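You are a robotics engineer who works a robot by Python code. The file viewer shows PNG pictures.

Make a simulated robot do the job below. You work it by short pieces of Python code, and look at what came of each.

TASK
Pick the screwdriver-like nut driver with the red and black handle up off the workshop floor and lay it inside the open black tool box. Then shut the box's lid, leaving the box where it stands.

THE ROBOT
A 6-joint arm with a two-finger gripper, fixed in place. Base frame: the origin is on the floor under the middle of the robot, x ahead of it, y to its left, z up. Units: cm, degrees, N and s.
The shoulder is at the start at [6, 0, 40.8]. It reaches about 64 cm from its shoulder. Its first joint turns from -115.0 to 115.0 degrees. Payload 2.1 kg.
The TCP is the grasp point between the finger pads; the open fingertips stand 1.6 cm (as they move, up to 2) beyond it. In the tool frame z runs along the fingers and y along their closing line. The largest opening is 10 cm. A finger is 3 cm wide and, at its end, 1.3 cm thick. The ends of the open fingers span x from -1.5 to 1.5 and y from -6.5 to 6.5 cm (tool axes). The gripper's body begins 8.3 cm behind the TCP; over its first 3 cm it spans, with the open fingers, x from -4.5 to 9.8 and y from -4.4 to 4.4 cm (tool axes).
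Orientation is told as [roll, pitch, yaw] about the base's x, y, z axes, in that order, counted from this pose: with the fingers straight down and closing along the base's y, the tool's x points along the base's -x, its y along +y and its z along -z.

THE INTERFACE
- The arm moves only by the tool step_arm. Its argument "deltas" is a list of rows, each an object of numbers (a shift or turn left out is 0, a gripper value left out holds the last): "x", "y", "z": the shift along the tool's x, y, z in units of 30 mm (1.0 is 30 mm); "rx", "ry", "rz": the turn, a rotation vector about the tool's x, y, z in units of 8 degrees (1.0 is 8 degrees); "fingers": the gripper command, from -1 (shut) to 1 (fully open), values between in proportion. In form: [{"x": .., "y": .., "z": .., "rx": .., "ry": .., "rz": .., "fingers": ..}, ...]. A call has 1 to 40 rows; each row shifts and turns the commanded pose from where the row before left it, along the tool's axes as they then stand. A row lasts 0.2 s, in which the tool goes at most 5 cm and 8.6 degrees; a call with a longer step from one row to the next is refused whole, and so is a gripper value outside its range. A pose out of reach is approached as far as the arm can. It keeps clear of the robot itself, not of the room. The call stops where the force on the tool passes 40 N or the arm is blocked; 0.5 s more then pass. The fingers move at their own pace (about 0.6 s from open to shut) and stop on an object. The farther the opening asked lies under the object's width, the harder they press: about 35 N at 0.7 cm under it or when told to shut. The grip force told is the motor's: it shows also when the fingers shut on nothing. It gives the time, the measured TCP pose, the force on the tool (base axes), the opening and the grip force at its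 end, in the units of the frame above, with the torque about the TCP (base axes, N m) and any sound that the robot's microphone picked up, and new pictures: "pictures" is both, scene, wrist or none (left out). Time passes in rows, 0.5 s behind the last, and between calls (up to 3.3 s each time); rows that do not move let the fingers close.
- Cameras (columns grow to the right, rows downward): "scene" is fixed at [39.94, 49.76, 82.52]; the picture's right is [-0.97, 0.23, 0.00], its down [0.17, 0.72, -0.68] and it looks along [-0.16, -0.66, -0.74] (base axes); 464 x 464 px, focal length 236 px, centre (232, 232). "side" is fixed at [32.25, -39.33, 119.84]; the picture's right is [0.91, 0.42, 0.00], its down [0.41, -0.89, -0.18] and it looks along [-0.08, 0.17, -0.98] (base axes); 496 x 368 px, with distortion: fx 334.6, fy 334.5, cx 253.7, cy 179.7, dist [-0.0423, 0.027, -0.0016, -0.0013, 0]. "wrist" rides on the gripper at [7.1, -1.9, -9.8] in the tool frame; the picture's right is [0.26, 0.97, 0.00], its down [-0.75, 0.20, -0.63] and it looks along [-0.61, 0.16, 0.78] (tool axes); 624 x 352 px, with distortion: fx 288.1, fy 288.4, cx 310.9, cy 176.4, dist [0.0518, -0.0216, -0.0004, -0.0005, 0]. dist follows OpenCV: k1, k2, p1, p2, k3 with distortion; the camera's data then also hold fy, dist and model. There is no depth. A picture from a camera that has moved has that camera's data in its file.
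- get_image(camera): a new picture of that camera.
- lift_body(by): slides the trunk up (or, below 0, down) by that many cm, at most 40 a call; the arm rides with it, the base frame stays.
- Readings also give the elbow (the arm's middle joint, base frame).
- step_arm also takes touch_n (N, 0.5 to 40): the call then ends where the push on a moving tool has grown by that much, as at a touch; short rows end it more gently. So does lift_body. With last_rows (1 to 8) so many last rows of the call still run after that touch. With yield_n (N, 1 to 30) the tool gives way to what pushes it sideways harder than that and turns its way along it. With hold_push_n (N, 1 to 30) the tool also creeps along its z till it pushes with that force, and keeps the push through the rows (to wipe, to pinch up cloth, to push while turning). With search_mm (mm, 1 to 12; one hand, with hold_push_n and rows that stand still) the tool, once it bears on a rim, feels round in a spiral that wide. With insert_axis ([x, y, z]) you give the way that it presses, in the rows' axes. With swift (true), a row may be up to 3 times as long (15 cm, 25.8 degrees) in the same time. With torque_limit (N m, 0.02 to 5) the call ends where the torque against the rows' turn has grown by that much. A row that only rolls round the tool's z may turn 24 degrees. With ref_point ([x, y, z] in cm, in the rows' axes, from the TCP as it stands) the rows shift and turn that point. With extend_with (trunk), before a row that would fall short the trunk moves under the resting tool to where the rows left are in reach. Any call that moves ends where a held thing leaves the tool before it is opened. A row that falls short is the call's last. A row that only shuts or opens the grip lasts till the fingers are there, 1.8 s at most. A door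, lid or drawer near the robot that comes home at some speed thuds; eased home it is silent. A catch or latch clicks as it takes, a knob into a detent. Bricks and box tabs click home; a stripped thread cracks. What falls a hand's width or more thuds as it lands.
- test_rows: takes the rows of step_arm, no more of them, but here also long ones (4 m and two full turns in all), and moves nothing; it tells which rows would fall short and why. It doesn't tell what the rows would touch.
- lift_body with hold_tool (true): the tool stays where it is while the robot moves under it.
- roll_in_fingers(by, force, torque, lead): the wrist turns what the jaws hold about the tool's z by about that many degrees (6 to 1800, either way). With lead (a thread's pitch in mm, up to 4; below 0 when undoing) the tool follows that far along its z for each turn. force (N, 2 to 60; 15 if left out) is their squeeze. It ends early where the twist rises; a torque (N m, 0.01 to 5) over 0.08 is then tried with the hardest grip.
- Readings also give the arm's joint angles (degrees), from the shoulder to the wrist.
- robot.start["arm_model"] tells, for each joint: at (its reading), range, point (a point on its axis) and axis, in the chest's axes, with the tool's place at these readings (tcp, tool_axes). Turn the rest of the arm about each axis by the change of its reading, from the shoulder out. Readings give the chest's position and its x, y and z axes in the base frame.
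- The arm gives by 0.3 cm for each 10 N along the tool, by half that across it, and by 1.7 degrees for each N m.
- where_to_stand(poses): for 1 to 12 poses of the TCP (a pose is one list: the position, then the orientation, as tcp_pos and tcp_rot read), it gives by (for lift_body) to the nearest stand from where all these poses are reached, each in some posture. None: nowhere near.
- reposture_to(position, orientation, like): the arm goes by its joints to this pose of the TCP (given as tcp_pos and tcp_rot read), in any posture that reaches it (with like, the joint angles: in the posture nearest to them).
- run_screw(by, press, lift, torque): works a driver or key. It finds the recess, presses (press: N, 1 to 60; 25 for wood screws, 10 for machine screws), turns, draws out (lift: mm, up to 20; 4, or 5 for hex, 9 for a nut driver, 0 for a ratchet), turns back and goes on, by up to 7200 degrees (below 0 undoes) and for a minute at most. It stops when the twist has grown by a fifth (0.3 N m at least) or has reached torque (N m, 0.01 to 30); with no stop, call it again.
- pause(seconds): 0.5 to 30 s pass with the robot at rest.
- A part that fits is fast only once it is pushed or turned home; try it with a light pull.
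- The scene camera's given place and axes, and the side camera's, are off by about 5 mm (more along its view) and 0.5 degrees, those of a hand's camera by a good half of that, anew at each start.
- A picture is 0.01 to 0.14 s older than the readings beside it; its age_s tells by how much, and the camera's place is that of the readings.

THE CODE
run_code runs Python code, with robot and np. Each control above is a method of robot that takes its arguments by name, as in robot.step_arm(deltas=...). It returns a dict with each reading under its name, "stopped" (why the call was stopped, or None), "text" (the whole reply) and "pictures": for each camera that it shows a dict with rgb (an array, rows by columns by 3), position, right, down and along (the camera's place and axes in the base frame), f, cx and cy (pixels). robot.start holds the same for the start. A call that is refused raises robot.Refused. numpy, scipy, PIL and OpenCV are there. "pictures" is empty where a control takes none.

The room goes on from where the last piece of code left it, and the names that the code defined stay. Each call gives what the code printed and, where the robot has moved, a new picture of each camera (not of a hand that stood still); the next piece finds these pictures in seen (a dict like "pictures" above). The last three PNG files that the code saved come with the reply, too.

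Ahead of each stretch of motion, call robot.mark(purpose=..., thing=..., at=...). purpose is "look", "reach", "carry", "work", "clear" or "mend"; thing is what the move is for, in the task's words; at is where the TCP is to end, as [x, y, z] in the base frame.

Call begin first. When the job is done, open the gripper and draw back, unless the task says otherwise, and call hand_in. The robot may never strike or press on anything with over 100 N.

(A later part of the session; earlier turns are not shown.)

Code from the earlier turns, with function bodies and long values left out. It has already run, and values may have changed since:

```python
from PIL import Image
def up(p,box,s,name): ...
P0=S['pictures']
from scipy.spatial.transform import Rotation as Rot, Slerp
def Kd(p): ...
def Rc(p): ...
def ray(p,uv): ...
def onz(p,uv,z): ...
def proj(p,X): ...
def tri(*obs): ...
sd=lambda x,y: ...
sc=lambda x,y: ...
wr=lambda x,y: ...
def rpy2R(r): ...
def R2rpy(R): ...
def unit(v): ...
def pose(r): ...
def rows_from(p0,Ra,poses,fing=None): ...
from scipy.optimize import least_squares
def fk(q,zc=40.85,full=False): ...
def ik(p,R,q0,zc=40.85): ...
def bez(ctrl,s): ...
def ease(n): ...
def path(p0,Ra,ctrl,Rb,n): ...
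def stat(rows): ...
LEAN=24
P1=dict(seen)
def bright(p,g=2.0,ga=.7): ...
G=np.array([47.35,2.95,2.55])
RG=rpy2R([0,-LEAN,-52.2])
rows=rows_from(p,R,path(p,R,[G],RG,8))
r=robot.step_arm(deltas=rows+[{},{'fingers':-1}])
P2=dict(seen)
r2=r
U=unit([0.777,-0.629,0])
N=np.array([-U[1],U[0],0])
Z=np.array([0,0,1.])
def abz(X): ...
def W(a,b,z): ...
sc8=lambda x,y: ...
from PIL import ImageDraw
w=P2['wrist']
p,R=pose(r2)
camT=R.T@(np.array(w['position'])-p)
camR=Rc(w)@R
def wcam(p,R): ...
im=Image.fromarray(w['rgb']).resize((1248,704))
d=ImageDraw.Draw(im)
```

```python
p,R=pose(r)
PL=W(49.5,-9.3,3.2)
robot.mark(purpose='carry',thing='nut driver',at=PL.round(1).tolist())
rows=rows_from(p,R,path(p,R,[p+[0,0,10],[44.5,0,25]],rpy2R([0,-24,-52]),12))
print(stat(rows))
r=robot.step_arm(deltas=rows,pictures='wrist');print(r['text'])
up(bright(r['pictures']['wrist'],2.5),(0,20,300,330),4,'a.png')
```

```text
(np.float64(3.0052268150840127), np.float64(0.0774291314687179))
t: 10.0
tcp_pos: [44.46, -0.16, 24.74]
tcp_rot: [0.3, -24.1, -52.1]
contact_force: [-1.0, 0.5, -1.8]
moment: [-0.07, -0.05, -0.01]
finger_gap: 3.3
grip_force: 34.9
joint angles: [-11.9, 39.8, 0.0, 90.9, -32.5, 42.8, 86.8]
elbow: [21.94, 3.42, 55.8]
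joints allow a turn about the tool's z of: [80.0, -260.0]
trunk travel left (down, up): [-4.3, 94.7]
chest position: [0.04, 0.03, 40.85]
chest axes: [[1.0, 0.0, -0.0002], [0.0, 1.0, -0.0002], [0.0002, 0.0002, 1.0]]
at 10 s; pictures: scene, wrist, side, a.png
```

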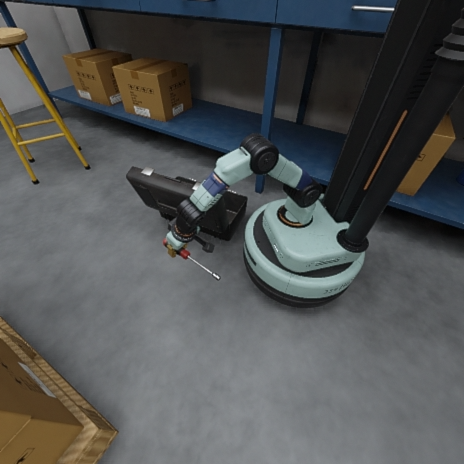

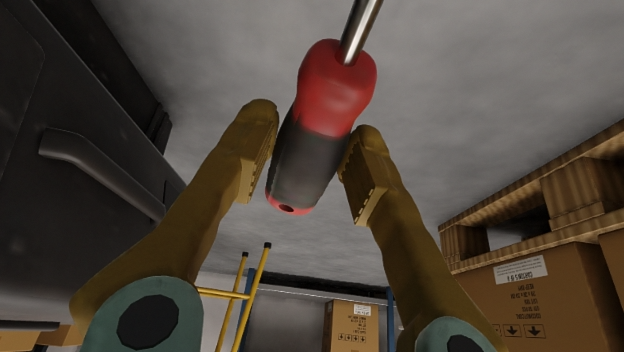

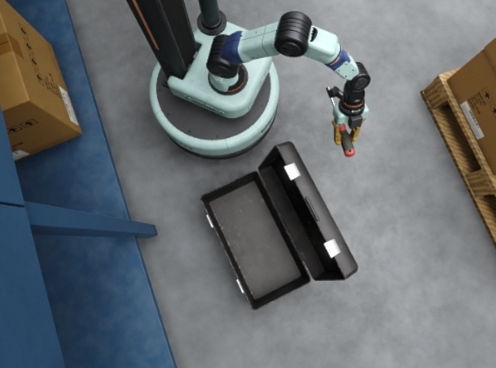

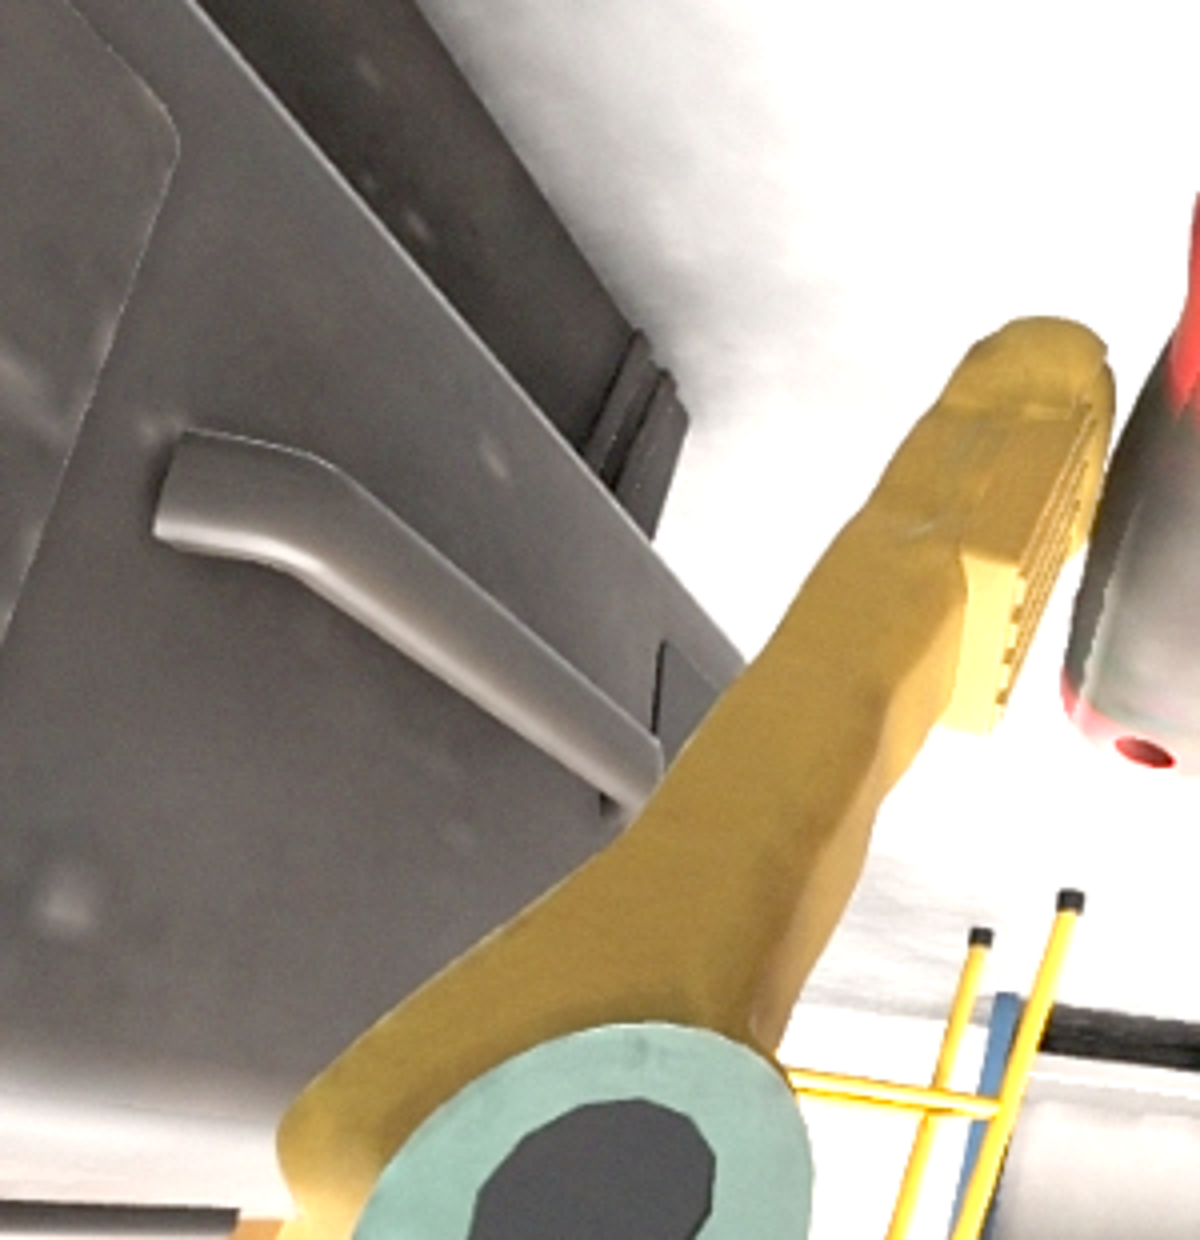

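```python
P3=dict(seen);r3=r
p,R=pose(r)
YAWB=np.degrees(np.arctan2(U[1],U[0]))
RP=rpy2R([0,-24,YAWB])
ps=path(p,R,[W(36,26,48),W(46,-10,55),W(48.5,-9.5,32),W(49.8,-9.3,17)],RP,28)
q=r['joint angles']
for a,B in ps[::2]:
    q,e=ik(a,B,q);print(abz(a),q,e)
rows=rows_from(p,R,ps);print(stat(rows))
t=robot.test_rows(deltas=rows)['text'];print(t)
ok=all(a[2]>38.5 for a,B in ps if 1<a@N<17)
print(ok)
if ok and 'every row' in t:
    robot.mark(purpose='carry',thing='nut driver',at=W(50,-9.3,3.2).round(1).tolist())
    r=robot.step_arm(deltas=rows);print(r['text'],abz(r['tcp_pos']))
```

```text
[34.67 27.82 25.03] [-11.7  39.5   0.   90.7 -32.2  43.1  86.2] 0.0
[34.85 27.49 27.27] [-11.1  36.    0.   89.9 -29.9  46.3  82.2] 0.0
[35.35 26.2  31.27] [ -8.9  29.8   0.   88.6 -26.5  51.9  74.7] 0.0
[36.37 23.21 36.12] [ -3.7  22.3   0.   86.7 -22.6  58.2  63.7] 0.0
[38.   18.2  40.62] [  6.   15.7   0.   83.7 -18.   63.5  48.7] 0.0
[40.14 11.66 43.54] [ 20.   13.1   0.   79.3 -11.8  66.5  30.4] 0.0
[42.5   4.73 44.02] [35.  15.8  0.  74.  -4.8 66.6 12.3] 0.0
[44.74 -1.3  41.81] [46.7 22.6  0.  70.2  1.  63.2 -2.2] 0.0
[46.59 -5.59 37.42] [ 53.8  30.7   0.   69.4   5.2  56.3 -12.4] 0.0
[47.93 -8.02 31.87] [ 57.3  39.2   0.   70.2   8.4  47.6 -19.7] 0.0
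[48.82 -9.04 26.36] [ 58.6  47.7   0.   70.5  11.3  39.4 -25. ] 0.0
[49.35 -9.31 21.81] [ 58.9  55.3   0.   69.1  13.8  33.6 -28.9] 0.0
[49.65 -9.32 18.72] [ 58.9  61.    0.   66.8  15.6  30.3 -31.5] 0.0
[49.78 -9.3  17.19] [ 58.8  64.    0.   65.2  16.5  29.  -32.7] 0.0
(np.float64(3.7754957752062177), np.float64(0.7272366723426426))
every row is in reach
True
t: 15.9
tcp_pos: [32.85, -38.56, 17.1]
tcp_rot: [0.1, -23.7, -39.0]
contact_force: [0.6, 0.0, -0.3]
moment: [-0.04, -0.03, -0.02]
finger_gap: 3.23
grip_force: 34.8
joint angles: [58.8, 64.6, 0.0, 63.9, 16.0, 29.9, -32.2]
elbow: [17.05, -18.13, 47.33]
joints allow a turn about the tool's z of: [200.0, -140.0]
trunk travel left (down, up): [-4.3, 94.7]
chest position: [0.03, 0.01, 40.85]
chest axes: [[1.0, 0.0, -0.0002], [0.0, 1.0, 0.0002], [0.0002, -0.0002, 1.0]] [49.79 -9.3  17.1 ]
at 16 s; pictures: scene, wrist, side
```

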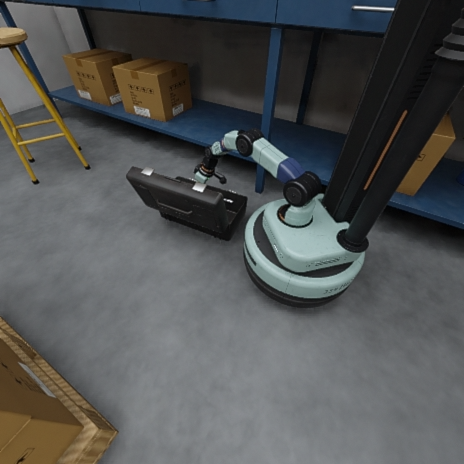

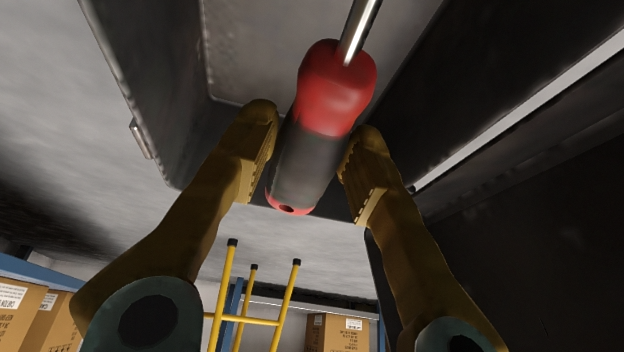

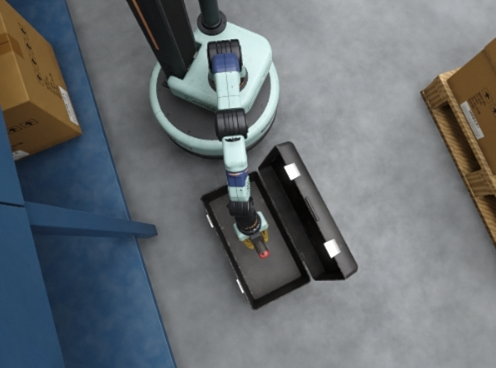

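```python
P4=dict(seen);r4=r
up(bright(P4['wrist'],2.5),(0,0,624,352),2,'a.png')
up(bright(P4['scene'],1.5),(170,120,290,240),8,'b.png')
up(bright(P4['side'],1.3),(185,150,325,320),6,'c.png')
w=P4['wrist']
print([abz(onz(w,uv,12)) for uv in [(81,0),(165,180),(411,187),(624,29)]],[abz(onz(w,uv,.6)) for uv in [(199,0),(210,96),(446,0),(372,100)]])
p,R=pose(r)
print(robot.test_rows(deltas=rows_from(p,R,path(p,R,[W(49.8,-9.3,2.3)],RP,8)))['text'], ik(W(49.8,-9.3,2.6),RP,r['joint angles']))
```

```text
[array([ 49.35, -19.9 ,  12.  ]), array([ 67.25, -20.05,  12.  ]), array([58.84,  1.03, 12.  ]), array([44.  ,  1.07, 12.  ])] [array([ 56.09, -18.85,   0.6 ]), array([ 67.48, -18.81,   0.6 ]), array([50.41, -0.46,  0.6 ]), array([61.71, -1.21,  0.6 ])]
every row is in reach (array([ 58.8, 107.5,   0. ,  16.3,  14.2,  34.1, -30. ]), 0.09)
at 16 s; pictures: scene, wrist, side, a.png, b.png, c.png
```

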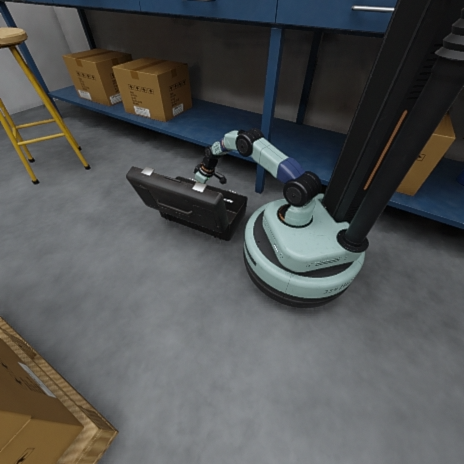

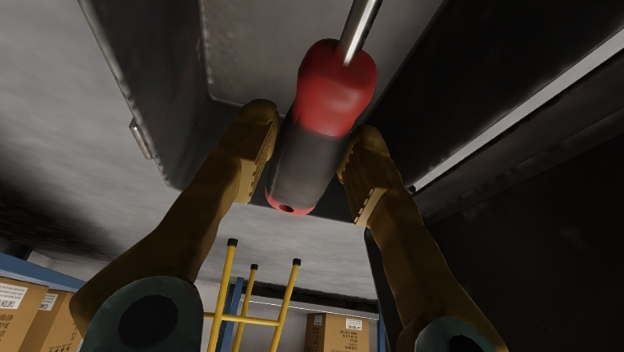

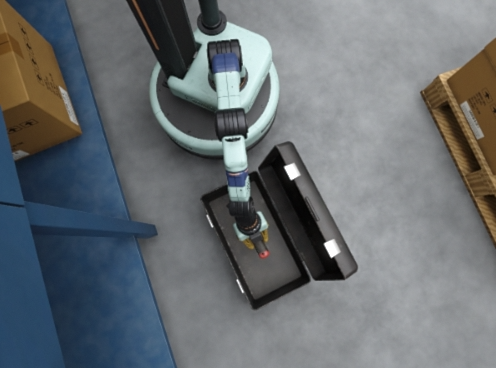

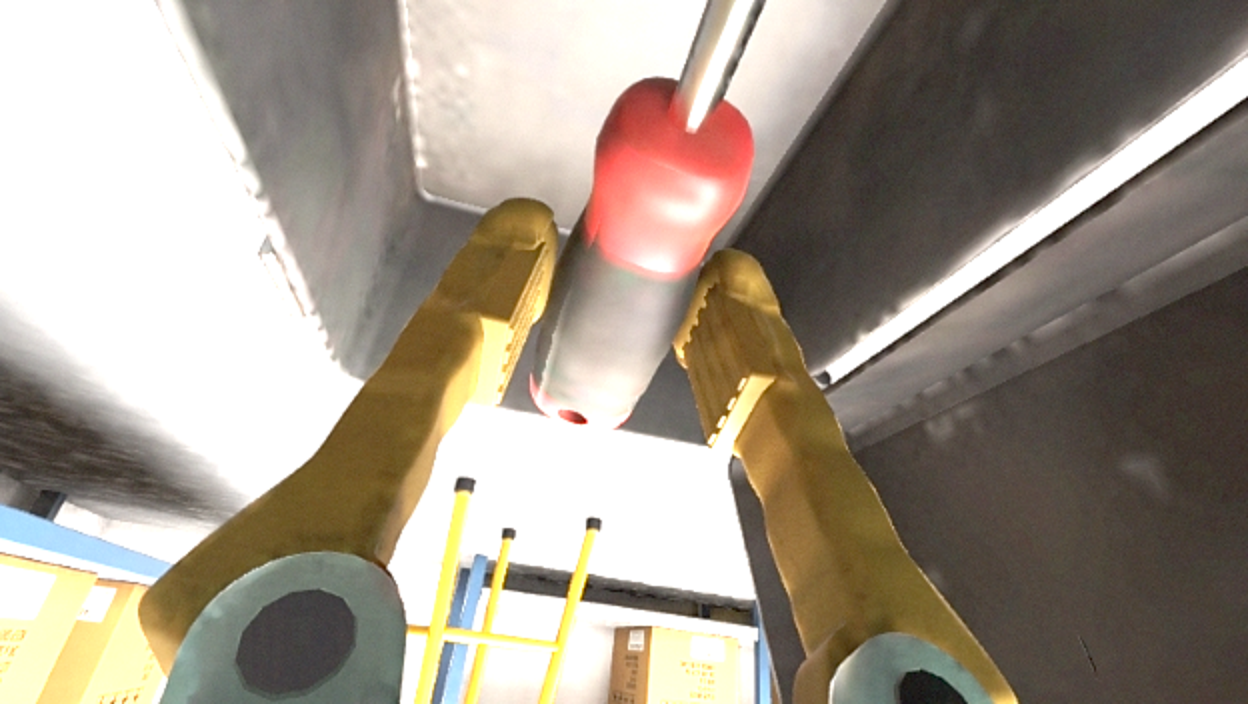

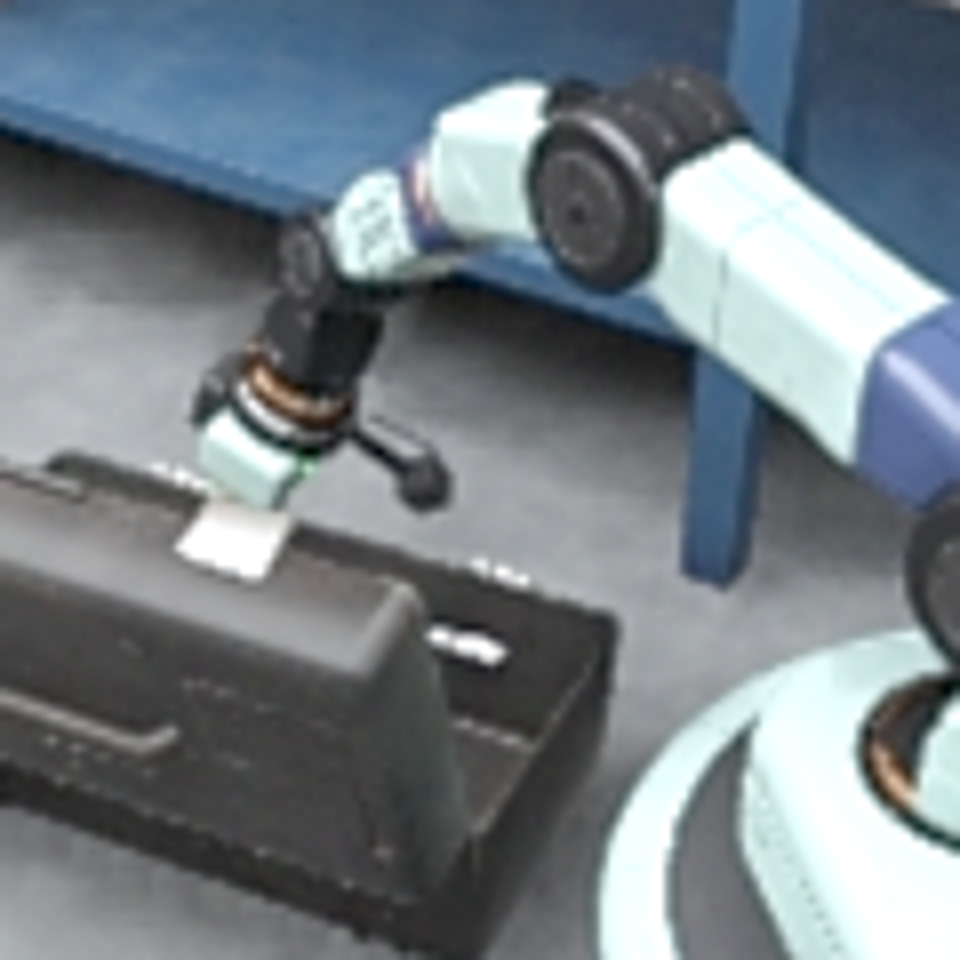

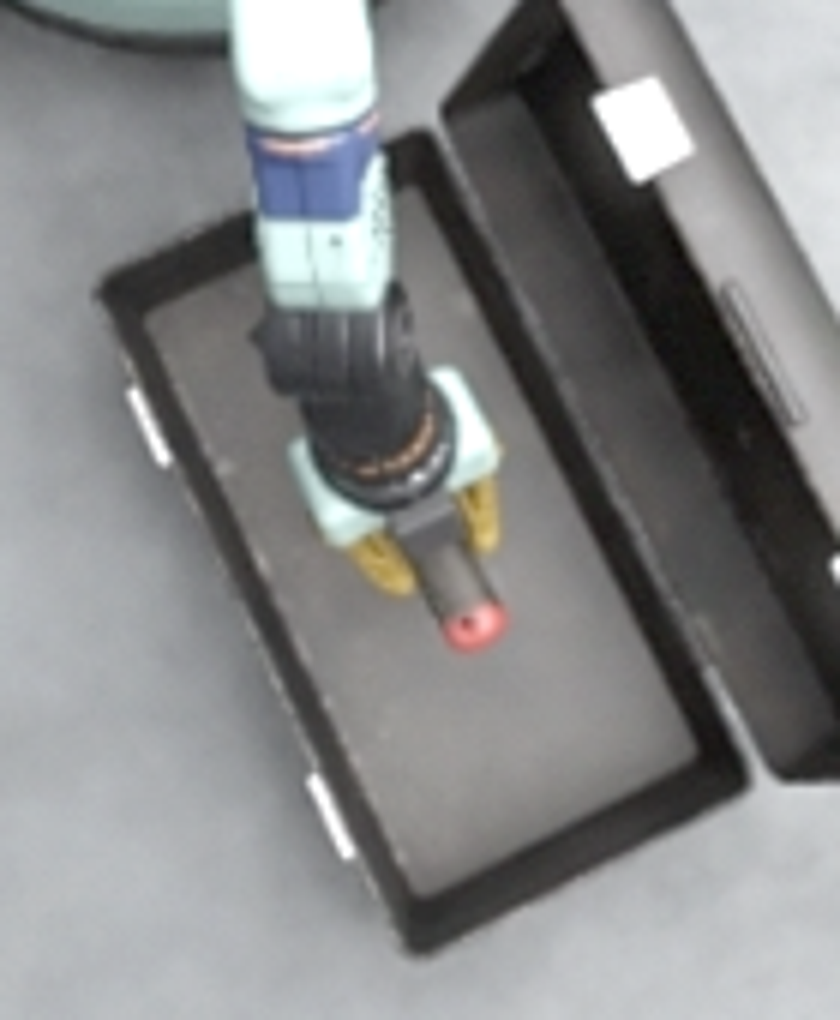

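```python
p,R=pose(r)
robot.mark(purpose='carry',thing='nut driver',at=W(49.2,-9.1,3.1).round(1).tolist())
r=robot.step_arm(deltas=rows_from(p,R,path(p,R,[W(49.7,-9.3,9),W(49.2,-9.1,5.2)],RP,9)));print(r['text'],abz(r['tcp_pos']))
if not r['stopped'] and np.linalg.norm(r['contact_force'])<4:
    p,R=pose(r)
    tg=W(49.2,-9.1,2.4)
    r=robot.step_arm(deltas=rows_from(p,R,[(p+(tg-p)*s,R) for s in np.linspace(0,1,11)[1:]]),touch_n=3);print(r['text'],abz(r['tcp_pos']))
```

```text
t: 18.0
tcp_pos: [32.44, -38.11, 5.14]
tcp_rot: [0.0, -24.3, -39.0]
contact_force: [0.4, -0.7, -1.6]
moment: [-0.03, -0.07, 0.0]
finger_gap: 3.23
grip_force: 34.8
joint angles: [59.1, 89.7, 0.0, 46.9, 22.4, 21.9, -39.4]
elbow: [17.08, -19.01, 37.89]
joints allow a turn about the tool's z of: [210.0, -130.0]
trunk travel left (down, up): [-4.3, 94.7]
chest position: [0.03, 0.01, 40.85]
chest axes: [[1.0, 0.0, -0.0001], [0.0, 1.0, 0.0002], [0.0001, -0.0002, 1.0]] [49.19 -9.21  5.14]
t: 20.6
tcp_pos: [32.61, -38.07, 2.98]
tcp_rot: [-0.1, -24.0, -39.0]
contact_force: [1.1, -0.5, 0.1]
moment: [0.02, 0.02, -0.07]
finger_gap: 3.23
grip_force: 34.3
joint angles: [58.9, 98.1, 0.0, 35.4, 19.2, 25.0, -35.8]
elbow: [16.99, -18.33, 34.7]
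joints allow a turn about the tool's z of: [210.0, -130.0]
trunk travel left (down, up): [-4.4, 94.6]
chest position: [0.03, 0.02, 40.84]
chest axes: [[1.0, 0.0, 0.0], [0.0, 1.0, 0.0], [0.0, 0.0, 1.0]]
stopped in row 10: the force on the tool changed by as much as was asked; the commanded pose now lies on the row's line, as far along as the tool got [49.3  -9.07  2.98]
at 21 s; pictures: scene, wrist, side
```

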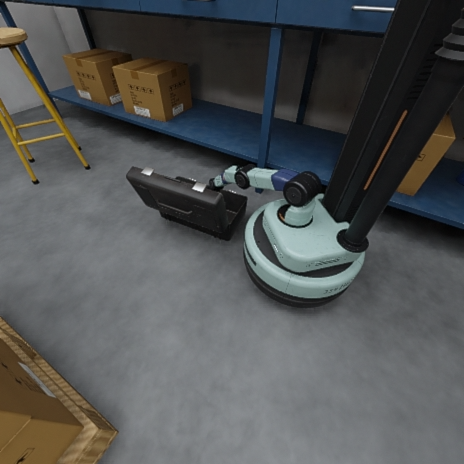

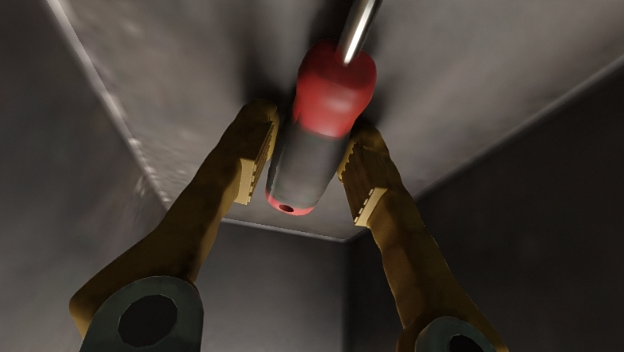

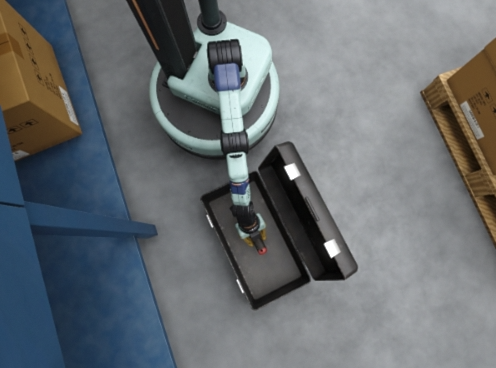

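```python
P5=dict(seen);r5=r
up(bright(P3['wrist'],3),(20,110,180,240),7,'a.png')
up(bright(P0['wrist'],2.5),(0,0,280,240),4,'b.png')
# average of the fixed scene pictures for less grain
ims=[P['scene']['rgb'].astype(float) for P in (P0,P4,P5)]
av=dict(P0['scene']);av['rgb']=np.mean(ims,0)
up(bright(av,2.2,.8),(120,155,255,250),8,'c.png')
print(abz(P3['wrist']['position']))
```

```text
[24.03 28.38 30.85]
at 21 s; pictures: a.png, b.png, c.png
```

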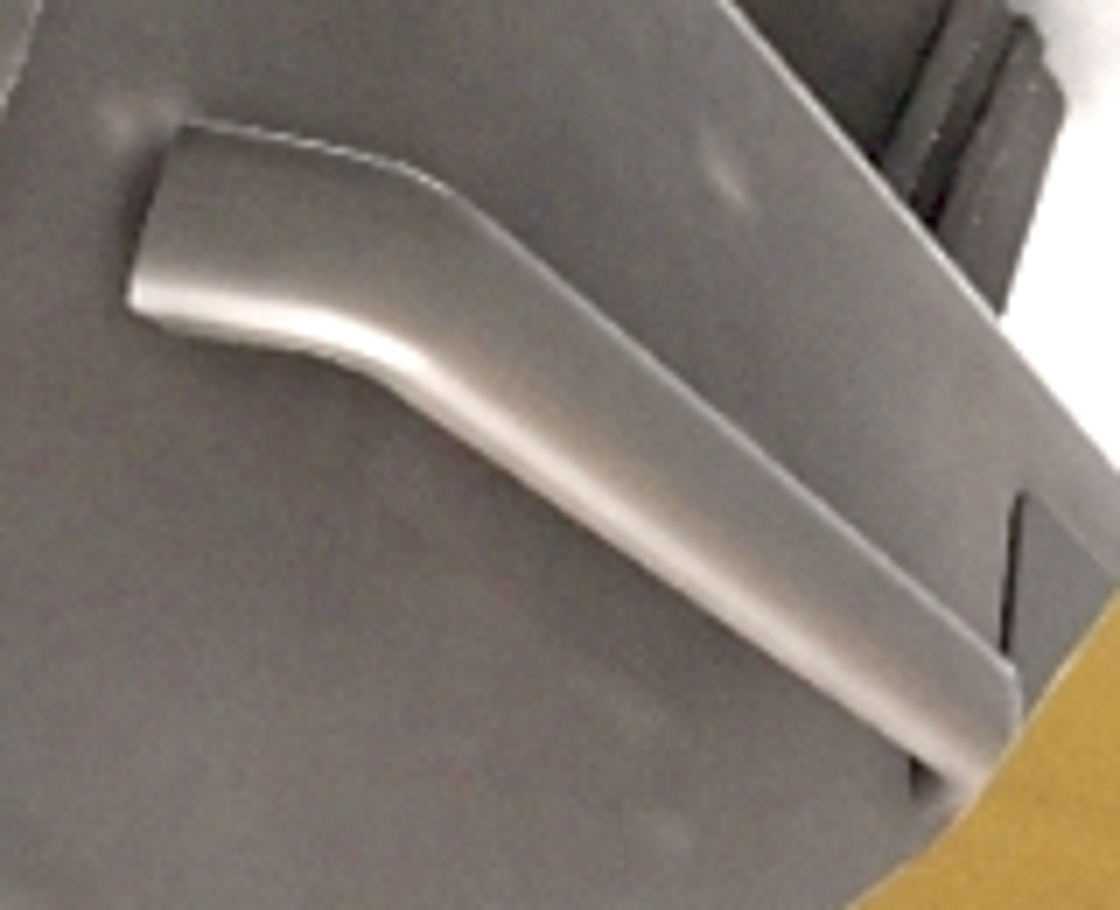

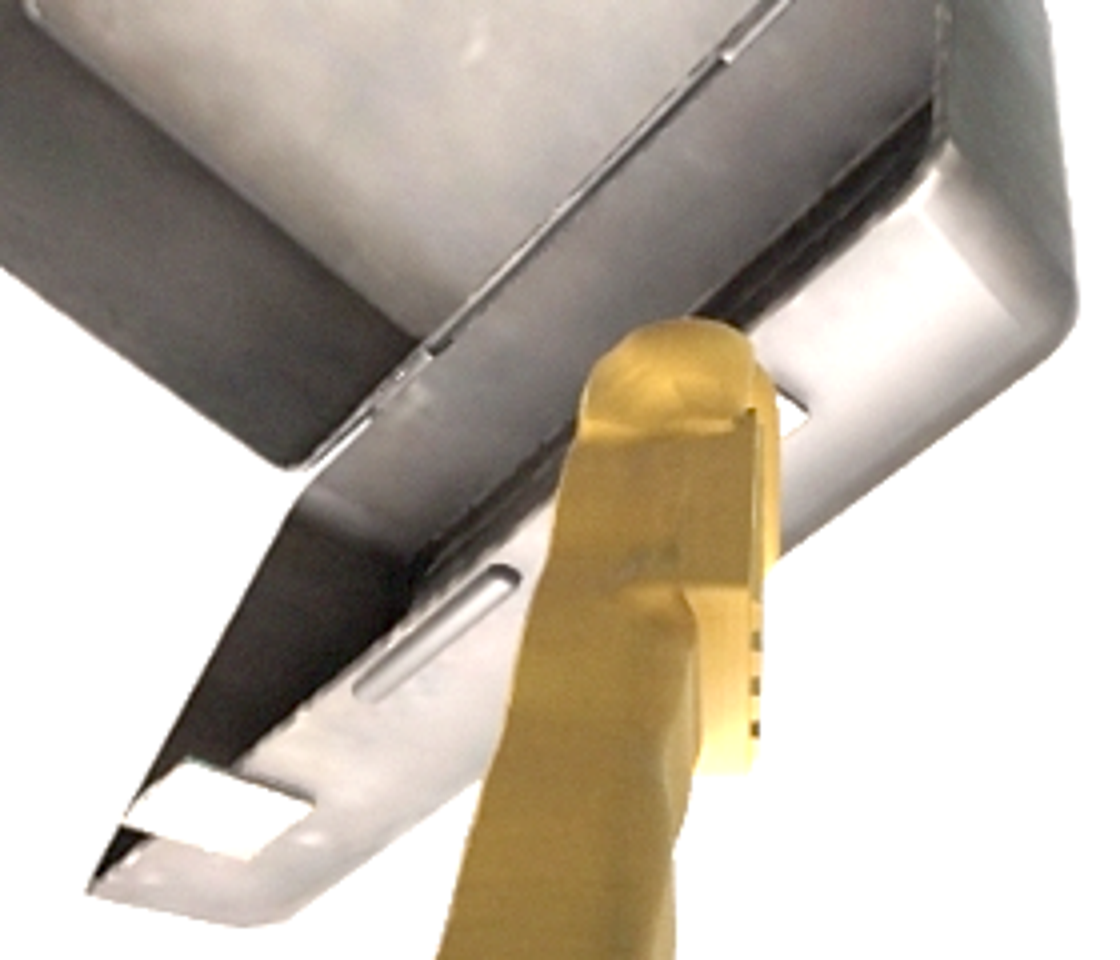

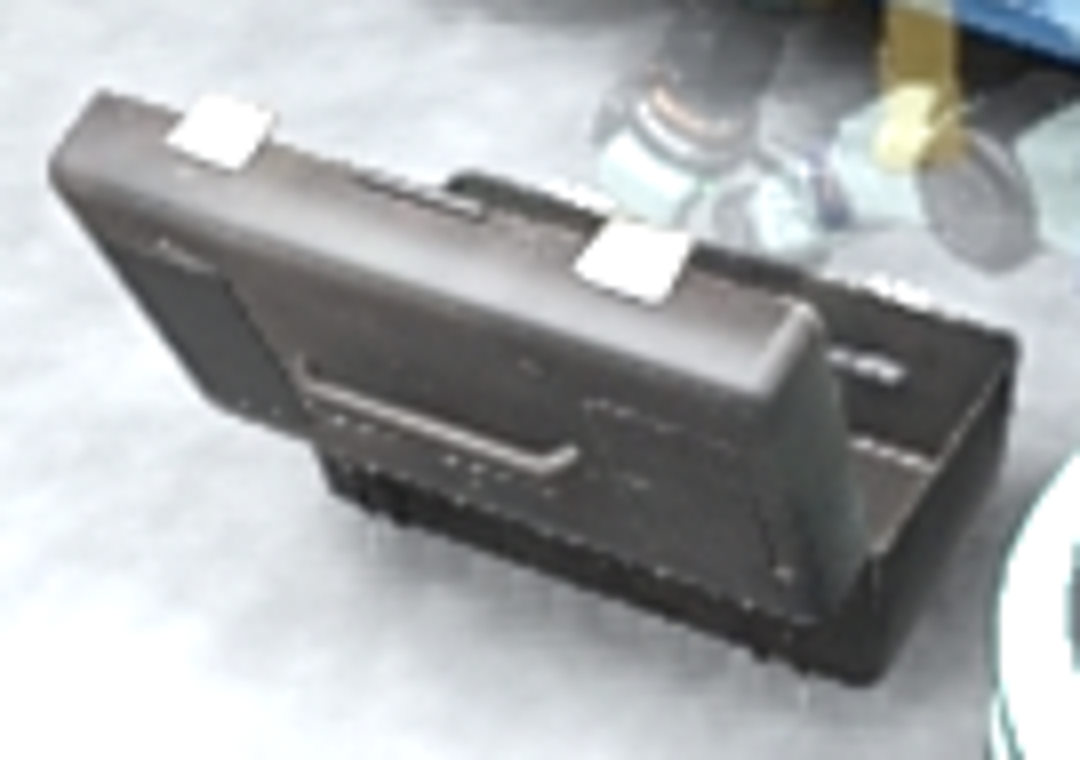

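```python
cams=dict(sd=P0['side'],sc=P0['scene'],w0=P0['wrist'],w1=P1['wrist'],w2=P2['wrist'],w3=P3['wrist'],w4=P4['wrist'],w5=P5['wrist'])
def mk(n,x0,y0,s): return lambda x,y:(n,(x0+x/s-.5,y0+y/s-.5))
SD=mk('sd',180,90,5);SD6=mk('sd',190,130,6);SC=mk('sc',110,140,6);SC8=mk('sc',120,155,8);W0=mk('w0',0,0,2);W04=mk('w0',0,0,4)
W1=mk('w1',240,0,6);W14=mk('w1',0,100,4);W3=mk('w3',20,110,7);W34=mk('w3',0,20,4);W4=mk('w4',0,0,2);W5=mk('w5',0,0,1);W2=mk('w2',0,0,2);W11=mk('w1',0,0,1);SC1=mk('sc',0,0,1)
pts=dict(
 hole=[SD(815,368),SC(371,862),W0(620,261),W1(299,823)],
 neck=[SD(778,254),SC(472,962),W0(697,226),W1(525,95)],
 tip=[SD(729,99),SC(632,1094),W0(814,181)],
 lf1=[SD6(801,680),SC8(277,118),W04(186,758)],
 lf2=[SD6(866,652),SC8(240,170),W04(316,803)],
 lf3=[SD6(908,736),SC8(166,141),W04(252,858)],
 lf4=[SD6(846,772),SC8(206,92),W04(120,822)],
 ln2=[SD6(626,195),SC8(660,304),W04(808,411)],
 ln1=[SD6(562,219),SC8(695,240)],
 ln3=[SD6(667,272),SC8(573,267)],
 lidfar=[SD6(928,897),SC8(102,90),W04(87,890)],
 ff=[SD6(395,1017),W04(28,8),W4(420,194),W5(168,208)],
 fb=[SD6(668,876),W5(345,241)],
 catch=[SD6(301,936),SC8(583,193),W4(283,280)],
 foot=[W3(133,297),SC8(574,447)],
 s1=[SC1(36,183),W4(464,480),W34(980,930),W2(458,598),W11(231,284)],
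 s2=[SC1(87,169),W4(594,520),W34(1070,892),W2(500,595),W11(252,279)],
 bb=[W14(494,412),W34(690,415),W2(195,474)],
)
def corr(x):
    out={}
    for n,c in cams.items():
        k={'sd':0,'sc':1}.get(n,2);d=x[6*k:6*k+6]
        M=Rot.from_rotvec(d[3:],degrees=True).as_matrix()@Rc(c)
        e=dict(c);e.update(position=np.array(c['position'])+Rc(c).T@d[:3],right=M[0],down=M[1],along=M[2]);out[n]=e
    return out
X0=np.concatenate([tri(*[(cams[n],uv) for n,uv in o])[0] for o in pts.values()])
sig=np.array([.4,.4,.7,.4,.4,.4]*2+[.2,.2,.25,.25,.25,.25])
def res(x):
    C=corr(x);out=[x[:18]/sig]
    for i,o in enumerate(pts.values()):
        for n,uv in o: out.append((proj(C[n],x[18+3*i:21+3*i])[0]-uv)/0.7)
    return np.concatenate(out)
s=least_squares(res,np.r_[np.zeros(18),X0],loss='soft_l1')
print(s.x[:18].reshape(3,6).round(2),np.sqrt(np.mean(s.fun**2)))
C=corr(s.x)
for i,k in enumerate(pts): print(k,abz(s.x[18+3*i:21+3*i]))
def ona(o,a):
    c,v=ray(C[o[0]],o[1]);return abz(c+v*(a-c@U)/(v@U))
def line2(*obs):
    A=[];b=[]
    for n,uv in obs:
        c,v=ray(C[n],uv);d=unit([v@N,v[2]]);m=np.array([-d[1],d[0]]);A.append(m);b.append(m@[c@N,c[2]])
    x=np.linalg.lstsq(np.array(A),np.array(b),rcond=None)[0];return x.round(2),(np.array(A)@x-b).round(2)
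print('front rim',line2(W4(160,0),W4(330,360),SD6(66,415),SD6(380,1065),SC8(470,172),SC8(1010,328)))
print('back rim outer',line2(W4(826,372),W4(1248,52),W04(315,455),W04(478,290),W04(700,60),SD6(405,255),SD6(718,880)))
print('lid back rim',line2(W4(834,384),W4(1248,88),W04(315,475),W04(478,305),W04(700,78),SD6(413,245),SD6(735,880)))
print('knuckle',line2(W4(822,380),W04(400,375),W04(760,22)))
print('lid front rim',line2(W04(245,760),W04(900,205),SD6(530,140),SD6(910,860),SC8(300,145),SC8(780,290)))
print('lid top back',line2(W34(190,0),W34(745,660),W14(130,1005),W14(275,990),SC8(330,445),SC8(780,612)))
print('lid back wall/hinge side (w1)',line2(W14(0,563),W14(380,672),W4(834,384),W4(1248,88)))
print('bar top edge',line2(W3(450,400),W3(930,760),SC8(320,388),SC8(530,460)))
for a in (40.5,41,41.5): print(a,[ona(o,a) for o in (W3(183,125),W3(130,300),W3(430,178),W3(375,352))], ona(W3(1015,675),97.4-a-.6))
```

```text
[[-0.03  0.36 -0.37  0.46 -0.05 -0.2 ]
 [ 0.98 -0.15  0.58 -0.15 -0.04 -0.14]
 [ 0.03  0.1   0.24 -0.1   0.5   0.09]] 7.352734348437696
hole [40.22 30.4   2.73]
neck [31.45 32.84  0.59]
tip [19.   35.79  0.17]
lf1 [59.05  4.98 32.98]
lf2 [59.29  8.2  31.98]
lf3 [63.3   8.24 32.06]
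lf4 [63.29  5.01 33.04]
ln2 [36.62  8.41 31.88]
ln1 [36.45  5.2  32.97]
ln3 [40.65  8.41 32.37]
lidfar [69.62  5.8  31.83]
ff [ 68.47 -19.43   0.09]
fb [68.65 -1.23  0.26]
catch [ 61.05 -20.79  11.72]
foot [41.46  8.94 22.07]
s1 [181.33 -10.73  -1.21]
s2 [148.49   6.53   0.34]
bb [ 6.788e+01 -7.100e-01 -4.000e-02]
front rim (array([-20.07,  11.85]), array([ 0.06,  0.25,  0.01, -0.09, -0.17, -0.07]))
back rim outer (array([ 0.06, 12.71]), array([ 0.01,  0.  ,  0.09,  0.01, -0.06, -0.2 ,  0.15]))
lid back rim (array([ 0.58, 13.  ]), array([ 0.03,  0.07,  0.09,  0.16,  0.08, -0.3 , -0.1 ]))
knuckle (array([ 0.37, 12.62]), array([ 0.  ,  0.23, -0.23]))
lid front rim (array([ 5.96, 32.31]), array([-0.06, -0.44,  0.23,  0.23,  0.09, -0.02]))
lid top back (array([13.01, 19.18]), array([-1.08, -0.85,  0.26,  0.16,  1.03,  0.65]))
lid back wall/hinge side (w1) (array([ 2.37, 11.33]), array([-0.01,  0.01, -0.02,  0.02]))
bar top edge (array([11.02, 22.26]), array([-0.12,  0.12,  0.01, -0.  ]))
40.5 [array([40.5 ,  9.46, 20.65]), array([40.5 , 10.01, 22.58]), array([40.5 , 12.02, 20.98]), array([40.5 , 12.43, 22.87])] [56.3  10.1  19.94]
41 [array([41.  ,  8.87, 20.34]), array([41.  ,  9.44, 22.33]), array([41.  , 11.52, 20.67]), array([41.  , 11.93, 22.62])] [55.8  10.38 20.11]
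41.5 [array([41.5 ,  8.29, 20.03]), array([41.5 ,  8.87, 22.07]), array([41.5 , 11.01, 20.37]), array([41.5 , 11.44, 22.37])] [55.3  10.67 20.28]
at 21 s; pictures: none, as the robot has not moved
```

```python
def show(s):
    C=corr(s.x)
    for i,(k,o) in enumerate(pts.items()):
        X=s.x[18+3*i:21+3*i];print(k,abz(X),[(n,(proj(C[n],X)[0]-uv).round(1).tolist()) for n,uv in o])
show(s)
```

```text
hole [40.22 30.4   2.73] [('sd', [-0.0, -0.4]), ('sc', [0.2, -0.3]), ('w0', [-0.3, 0.6]), ('w1', [-0.0, -0.2])]
neck [31.45 32.84  0.59] [('sd', [0.1, 0.2]), ('sc', [0.1, 0.1]), ('w0', [0.1, 0.3]), ('w1', [-0.0, -0.0])]
tip [19.   35.79  0.17] [('sd', [0.4, -0.0]), ('sc', [-0.8, -0.2]), ('w0', [0.2, -0.5])]
lf1 [59.05  4.98 32.98] [('sd', [-0.1, 0.3]), ('sc', [0.4, -0.3]), ('w0', [0.2, 0.1])]
lf2 [59.29  8.2  31.98] [('sd', [-0.5, 0.1]), ('sc', [-0.3, -0.3]), ('w0', [0.1, 0.0])]
lf3 [63.3   8.24 32.06] [('sd', [0.1, -0.0]), ('sc', [0.3, 0.6]), ('w0', [-0.1, 0.1])]
lf4 [63.29  5.01 33.04] [('sd', [0.4, -0.1]), ('sc', [0.2, 0.2]), ('w0', [-0.1, -0.0])]
ln2 [36.62  8.41 31.88] [('sd', [-0.3, 0.2]), ('sc', [-0.5, -0.5]), ('w0', [0.2, -0.0])]
ln1 [36.45  5.2  32.97] [('sd', [-0.0, -0.0]), ('sc', [-0.1, 0.0])]
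ln3 [40.65  8.41 32.37] [('sd', [0.2, 0.1]), ('sc', [0.2, -0.0])]
lidfar [69.62  5.8  31.83] [('sd', [0.1, -0.2]), ('sc', [-0.1, 0.5]), ('w0', [-0.2, -0.0])]
ff [ 68.47 -19.43   0.09] [('sd', [-1.2, 0.1]), ('w0', [0.0, 0.0]), ('w4', [-1.1, -0.1]), ('w5', [1.0, 0.2])]
fb [68.65 -1.23  0.26] [('sd', [0.3, -0.3]), ('w5', [-0.1, -0.0])]
catch [ 61.05 -20.79  11.72] [('sd', [0.1, 0.2]), ('sc', [0.6, 0.6]), ('w4', [-0.0, 0.1])]
foot [41.46  8.94 22.07] [('w3', [0.1, 0.0]), ('sc', [1.0, -0.2])]
s1 [181.33 -10.73  -1.21] [('sc', [-0.0, -23.5]), ('w4', [16.2, 23.8]), ('w3', [-0.9, 0.1]), ('w2', [-0.4, -2.6]), ('w1', [0.4, -1.2])]
s2 [148.49   6.53   0.34] [('sc', [-43.3, 14.5]), ('w4', [0.1, -0.5]), ('w3', [-0.0, -0.2]), ('w2', [-0.9, 0.0]), ('w1', [-0.2, 0.8])]
bb [ 6.788e+01 -7.100e-01 -4.000e-02] [('w1', [0.4, -0.6]), ('w3', [-0.2, 0.1]), ('w2', [-0.1, 0.3])]
at 21 s; pictures: none, as the robot has not moved
```

```python
pts['s1']=[SC1(32,162),W4(509,530),W34(980,930),W2(458,598),W11(231,284)]
pts['s2']=[SC1(36,183),W4(594,520),W34(1070,892),W2(500,595),W11(252,279)]
pts['s3']=[SC1(87,169),W4(464,480)]
zk=dict(s1=(0,.5),s2=(0,.5),s3=(0,.5),bb=(0,.15),ff=(.45,.2),fb=(.45,.2),neck=(1.3,.2),tip=(.65,.15))
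X0=np.concatenate([tri(*[(cams[n],uv) for n,uv in o])[0] for o in pts.values()])
def res2(x):
    return np.r_[res(x),[(x[20+3*i]-zk[k][0])/zk[k][1] for i,k in enumerate(pts) if k in zk]]
s=least_squares(res2,np.r_[np.zeros(18),X0],loss='soft_l1',f_scale=2)
print(s.x[:18].reshape(3,6).round(2),np.sqrt(np.mean(s.fun**2)));show(s);C=corr(s.x)
print('front rim',line2(W4(160,0),W4(330,360),SD6(66,415),SD6(380,1065),SC8(470,172),SC8(1010,328)))
print('back rim outer',line2(W4(826,372),W4(1248,52),W04(315,455),W04(478,290),W04(700,60),SD6(405,255),SD6(718,880)))
print('lid back rim',line2(W4(834,384),W4(1248,88),W04(315,475),W04(478,305),W04(700,78),SD6(413,245),SD6(735,880)))
print('knuckle',line2(W4(822,380),W04(400,375),W04(760,22)), abz(tri((C['w4'],W4(822,380)[1]),(C['w0'],W04(428,350)[1]))[0]))
print('lid front rim',line2(W04(245,760),W04(900,205),SD6(530,140),SD6(910,860),SC8(300,145),SC8(780,290)))
print('lid top back',line2(W34(190,0),W34(745,660),W14(0,563),W14(380,672),SC8(330,445),SC8(780,612)))
print('bar top edge',line2(W3(450,400),W3(930,760),SC8(320,388),SC8(530,460)))
print('far rim',[ona(o,68.6) for o in (W4(500,405),W4(700,443),W04(0,268),W04(270,463))])
for a in (40,40.5,41): print(a,[ona(o,a) for o in (W3(183,125),W3(130,300),W3(430,178),W3(375,352))], ona(W3(1015,675),98.6-a-.6))
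```

```text
[[-0.06  0.22 -0.22  0.2  -0.06 -0.17]
 [-0.13 -0.23  0.09 -0.09 -1.   -0.09]
 [ 0.08  0.06 -0.15 -0.03 -0.02  0.13]] 0.5542158076545566
hole [39.64 30.69  3.04] [('sd', [0.3, -0.4]), ('sc', [-0.1, 0.2]), ('w0', [-0.2, 1.0]), ('w1', [-0.3, -0.2])]
neck [30.81 33.05  1.17] [('sd', [0.2, -0.0]), ('sc', [0.2, 0.2]), ('w0', [0.3, 0.9]), ('w1', [-0.2, -0.0])]
tip [18.38 35.9   0.64] [('sd', [0.2, -0.1]), ('sc', [-0.2, -0.2]), ('w0', [0.1, -0.1])]
lf1 [58.48  5.15 33.25] [('sd', [-0.2, 0.3]), ('sc', [0.2, -0.5]), ('w0', [0.2, 0.1])]
lf2 [58.72  8.36 32.25] [('sd', [-0.5, 0.1]), ('sc', [-0.5, -0.5]), ('w0', [0.2, 0.0])]
lf3 [62.68  8.42 32.33] [('sd', [0.1, -0.1]), ('sc', [0.1, 0.4]), ('w0', [-0.1, 0.0])]
lf4 [62.68  5.2  33.28] [('sd', [0.4, -0.2]), ('sc', [-0.0, 0.1]), ('w0', [-0.1, -0.1])]
ln2 [36.22  8.46 32.18] [('sd', [-0.5, 0.6]), ('sc', [-0.2, -0.7]), ('w0', [0.4, 0.1])]
ln1 [36.01  5.38 33.3 ] [('sd', [0.1, 0.0]), ('sc', [0.1, -0.0])]
ln3 [40.19  8.59 32.67] [('sd', [0.3, 0.1]), ('sc', [0.4, -0.0])]
lidfar [68.96  6.02 32.06] [('sd', [0.2, -0.4]), ('sc', [-0.6, 0.3]), ('w0', [-0.2, -0.2])]
ff [ 67.9  -19.02   0.31] [('sd', [-0.8, 0.4]), ('w0', [-0.5, -0.5]), ('w4', [-0.5, -0.6]), ('w5', [1.8, 0.7])]
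fb [67.98 -1.04  0.48] [('sd', [0.1, -0.1]), ('w5', [-0.0, -0.1])]
catch [ 60.33 -20.41  12.05] [('sd', [0.1, -0.1]), ('sc', [-0.4, 0.7]), ('w4', [-0.1, 0.0])]
foot [41.39  9.02 22.08] [('w3', [0.0, 0.0]), ('sc', [0.1, -0.1])]
s1 [173.65  -6.87   0.28] [('sc', [0.4, -0.2]), ('w4', [-0.3, -0.0]), ('w3', [0.2, -0.0]), ('w2', [-0.2, -0.3]), ('w1', [0.8, 0.2])]
s2 [149.96   7.65   0.19] [('sc', [0.4, 0.3]), ('w4', [-0.5, -0.3]), ('w3', [0.3, 0.2]), ('w2', [-0.1, -0.2]), ('w1', [0.5, 0.8])]
bb [ 6.777e+01 -1.900e-01  1.000e-02] [('w1', [0.2, -0.6]), ('w3', [-0.3, 0.1]), ('w2', [0.0, 0.4])]
s3 [ 1.3656e+02 -1.6570e+01 -6.0000e-02] [('sc', [0.1, -0.4]), ('w4', [0.2, -0.1])]
front rim (array([-19.71,  12.35]), array([ 0.02,  0.09,  0.05, -0.09, -0.14,  0.05]))
back rim outer (array([ 0.31, 12.77]), array([-0.02,  0.05,  0.02,  0.02,  0.04, -0.22,  0.13]))
lid back rim (array([ 0.82, 13.06]), array([-0.  ,  0.11,  0.02,  0.17,  0.17, -0.31, -0.12]))
knuckle (array([ 0.58, 12.76]), array([ 0.  ,  0.15, -0.16])) [58.05  0.56 12.79]
lid front rim (array([ 6.09, 32.56]), array([-0.09, -0.31,  0.18,  0.19,  0.06,  0.  ]))
lid top back (array([ 5.9 , 11.84]), array([-0.19,  0.  ,  0.02,  0.02,  0.3 , -0.15]))
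bar top edge (array([10.71, 22.04]), array([-0.1 ,  0.1 ,  0.01, -0.01]))
far rim [array([ 68.6 , -11.82,  12.23]), array([68.6 , -0.61, 12.26]), array([ 68.6 , -10.83,  12.53]), array([68.6 , -0.64, 12.53])]
40 [array([40.  , 10.03, 20.92]), array([40.  , 10.56, 22.81]), array([40.  , 12.53, 21.23]), array([40.  , 12.92, 23.09])] [58.    9.4  19.38]
40.5 [array([40.5 ,  9.46, 20.61]), array([40.5 , 10.  , 22.56]), array([40.5 , 12.03, 20.93]), array([40.5 , 12.43, 22.85])] [57.5   9.68 19.55]
41 [array([41.  ,  8.89, 20.29]), array([41.  ,  9.44, 22.31]), array([41.  , 11.54, 20.63]), array([41.  , 11.95, 22.6 ])] [57.    9.96 19.72]
at 21 s; pictures: none, as the robot has not moved
```

```python
HB,HZ,TH0=0.57,12.7,105.6
def er(th): t=np.radians(th);return -np.cos(t)*N+np.sin(t)*Z
def eh(th): t=np.radians(th);return np.sin(t)*N+np.cos(t)*Z
def lidpt(th,a,rr,h): return W(a,HB,HZ)+rr*er(th)+h*eh(th)
def inlid(X,th): d=np.array(X)-W(0,HB,HZ);return np.array([d@U,d@er(th),d@eh(th)]).round(2)
def lidR(th,phi,psi):
    f=np.radians(phi)
    z=-np.cos(f)*eh(th-psi)+np.sin(f)*U;y=-er(th-psi);return np.array([np.cross(y,z),y,z]).T
for psi in (0,10,15):
  for phi in (35,40,45,50):
    for a in (44,46):
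        Rr=lidR(TH0,phi,psi);pp=lidpt(TH0,a,10.3,8.3)
        wc=pp-22*Rr[:,2]
        print(psi,phi,a,np.linalg.norm(wc-[6,0,40.85]).round(1),np.linalg.norm(wc-[6,0,36.6]).round(1),ik(pp,Rr,[0,90,0,50,-70,85,30]))
```

```text
0 35 44 44.4 42.2 (array([ -4.4, 116.9,   0. ,  16.3, -94.9, 101.1,  32.7]), 1.37)
0 35 46 45.7 43.5 (array([ -2.4, 115.9,   0. ,  16.3, -96.7,  97.8,  31.7]), 2.2)
0 40 44 42.7 40.4 (array([ -4.4, 118. ,   0. ,  16.3, -97. ,  99.5,  33.2]), 0.2)
0 40 46 43.9 41.7 (array([ -2.3, 116.9,   0. ,  16.3, -98.9,  96.2,  32.3]), 1.02)
0 45 44 41.0 38.6 (array([ -4.5, 104.8,   0. ,  46.1, -97.6,  98.3,  49.4]), 0.0)
0 45 46 42.2 39.9 (array([  -2.2,  112.1,    0. ,   28.4, -100.8,   95.4,   39.3]), 0.0)
0 50 44 39.3 36.8 (array([  -4.3,   99. ,    0. ,   60.8, -100.7,   96.7,   57.7]), 0.0)
0 50 46 40.5 38.1 (array([  -1.9,  102.2,    0. ,   51.4, -103.5,   94.4,   51.9]), 0.0)
10 35 44 43.1 41.1 (array([ -4.8, 113.2,   0. ,  16.3, -88.2,  98.6,  36.1]), 0.46)
10 35 46 44.4 42.4 (array([ -2.8, 112.2,   0. ,  16.3, -89.9,  95.3,  35. ]), 1.31)
10 40 44 41.4 39.3 (array([ -5. , 102.4,   0. ,  41.3, -89.4,  95.7,  50. ]), 0.0)
10 40 46 42.7 40.6 (array([ -2.8, 113.4,   0. ,  16.3, -92.3,  93.7,  35.9]), 0.16)
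10 45 44 39.7 37.6 (array([ -5.1,  96.1,   0. ,  57.3, -92.7,  93.1,  59.4]), 0.0)
10 45 46 41.0 38.9 (array([ -2.8, 100.2,   0. ,  46.4, -95. ,  91.5,  52.7]), 0.0)
10 50 44 38.1 35.8 (array([ -4.9,  92.1,   0. ,  68.6, -97.1,  91.3,  66.6]), 0.0)
10 50 46 39.3 37.1 (array([ -2.5,  94.7,   0. ,  60.6, -99.4,  89.7,  61.3]), 0.0)
15 35 44 42.4 40.5 (array([ -4.8, 108.3,   0. ,  22.6, -84.6,  96.9,  40.8]), 0.0)
15 35 46 43.7 41.8 (array([ -2.8, 110.4,   0. ,  16.3, -86.6,  94. ,  36.5]), 0.83)
15 40 44 40.7 38.7 (array([ -5.1,  96.9,   0. ,  49.1, -86.9,  92.7,  55.7]), 0.0)
15 40 46 42.0 40.1 (array([ -2.9, 103.5,   0. ,  33.1, -88.9,  91.6,  46.3]), 0.0)
15 45 44 39.1 37.0 (array([ -5.2,  92. ,   0. ,  62.3, -90.9,  90. ,  63.9]), 0.0)
15 45 46 40.3 38.3 (array([ -2.9,  95.5,   0. ,  52.7, -92.9,  88.7,  57.8]), 0.0)
15 50 44 37.4 35.3 (array([ -5. ,  88.7,   0. ,  72.5, -95.8,  88.4,  70.8]), 0.0)
15 50 46 38.7 36.6 (array([ -2.6,  91.1,   0. ,  65. , -97.9,  86.9,  65.8]), 0.0)
at 21 s; pictures: none, as the robot has not moved
```

```python
p,R=pose(r)
up1=W(48,-9.1,20)
robot.mark(purpose='clear',thing='nut driver',at=up1.round(1).tolist())
rows=[{'fingers':0.1}]+rows_from(p,R,path(p,R,[W(49.2,-9.1,12),up1],RP,9))
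r=robot.step_arm(deltas=rows);print(r['text'])
```

```text
t: 23.5
tcp_pos: [31.38, -37.2, 20.13]
tcp_rot: [0.0, -24.1, -39.1]
contact_force: [-0.1, -0.9, 0.2]
moment: [0.01, 0.0, 0.01]
finger_gap: 5.53
grip_force: 0.1
joint angles: [59.7, 54.0, 0.0, 77.5, 18.4, 27.1, -35.5]
elbow: [15.58, -16.75, 51.31]
joints allow a turn about the tool's z of: [210.0, -130.0]
trunk travel left (down, up): [-4.4, 94.6]
chest position: [0.03, 0.02, 40.85]
chest axes: [[1.0, 0.0, 0.0], [0.0, 1.0, 0.0], [0.0, 0.0, 1.0]]
at 23 s; pictures: scene, wrist, side
```

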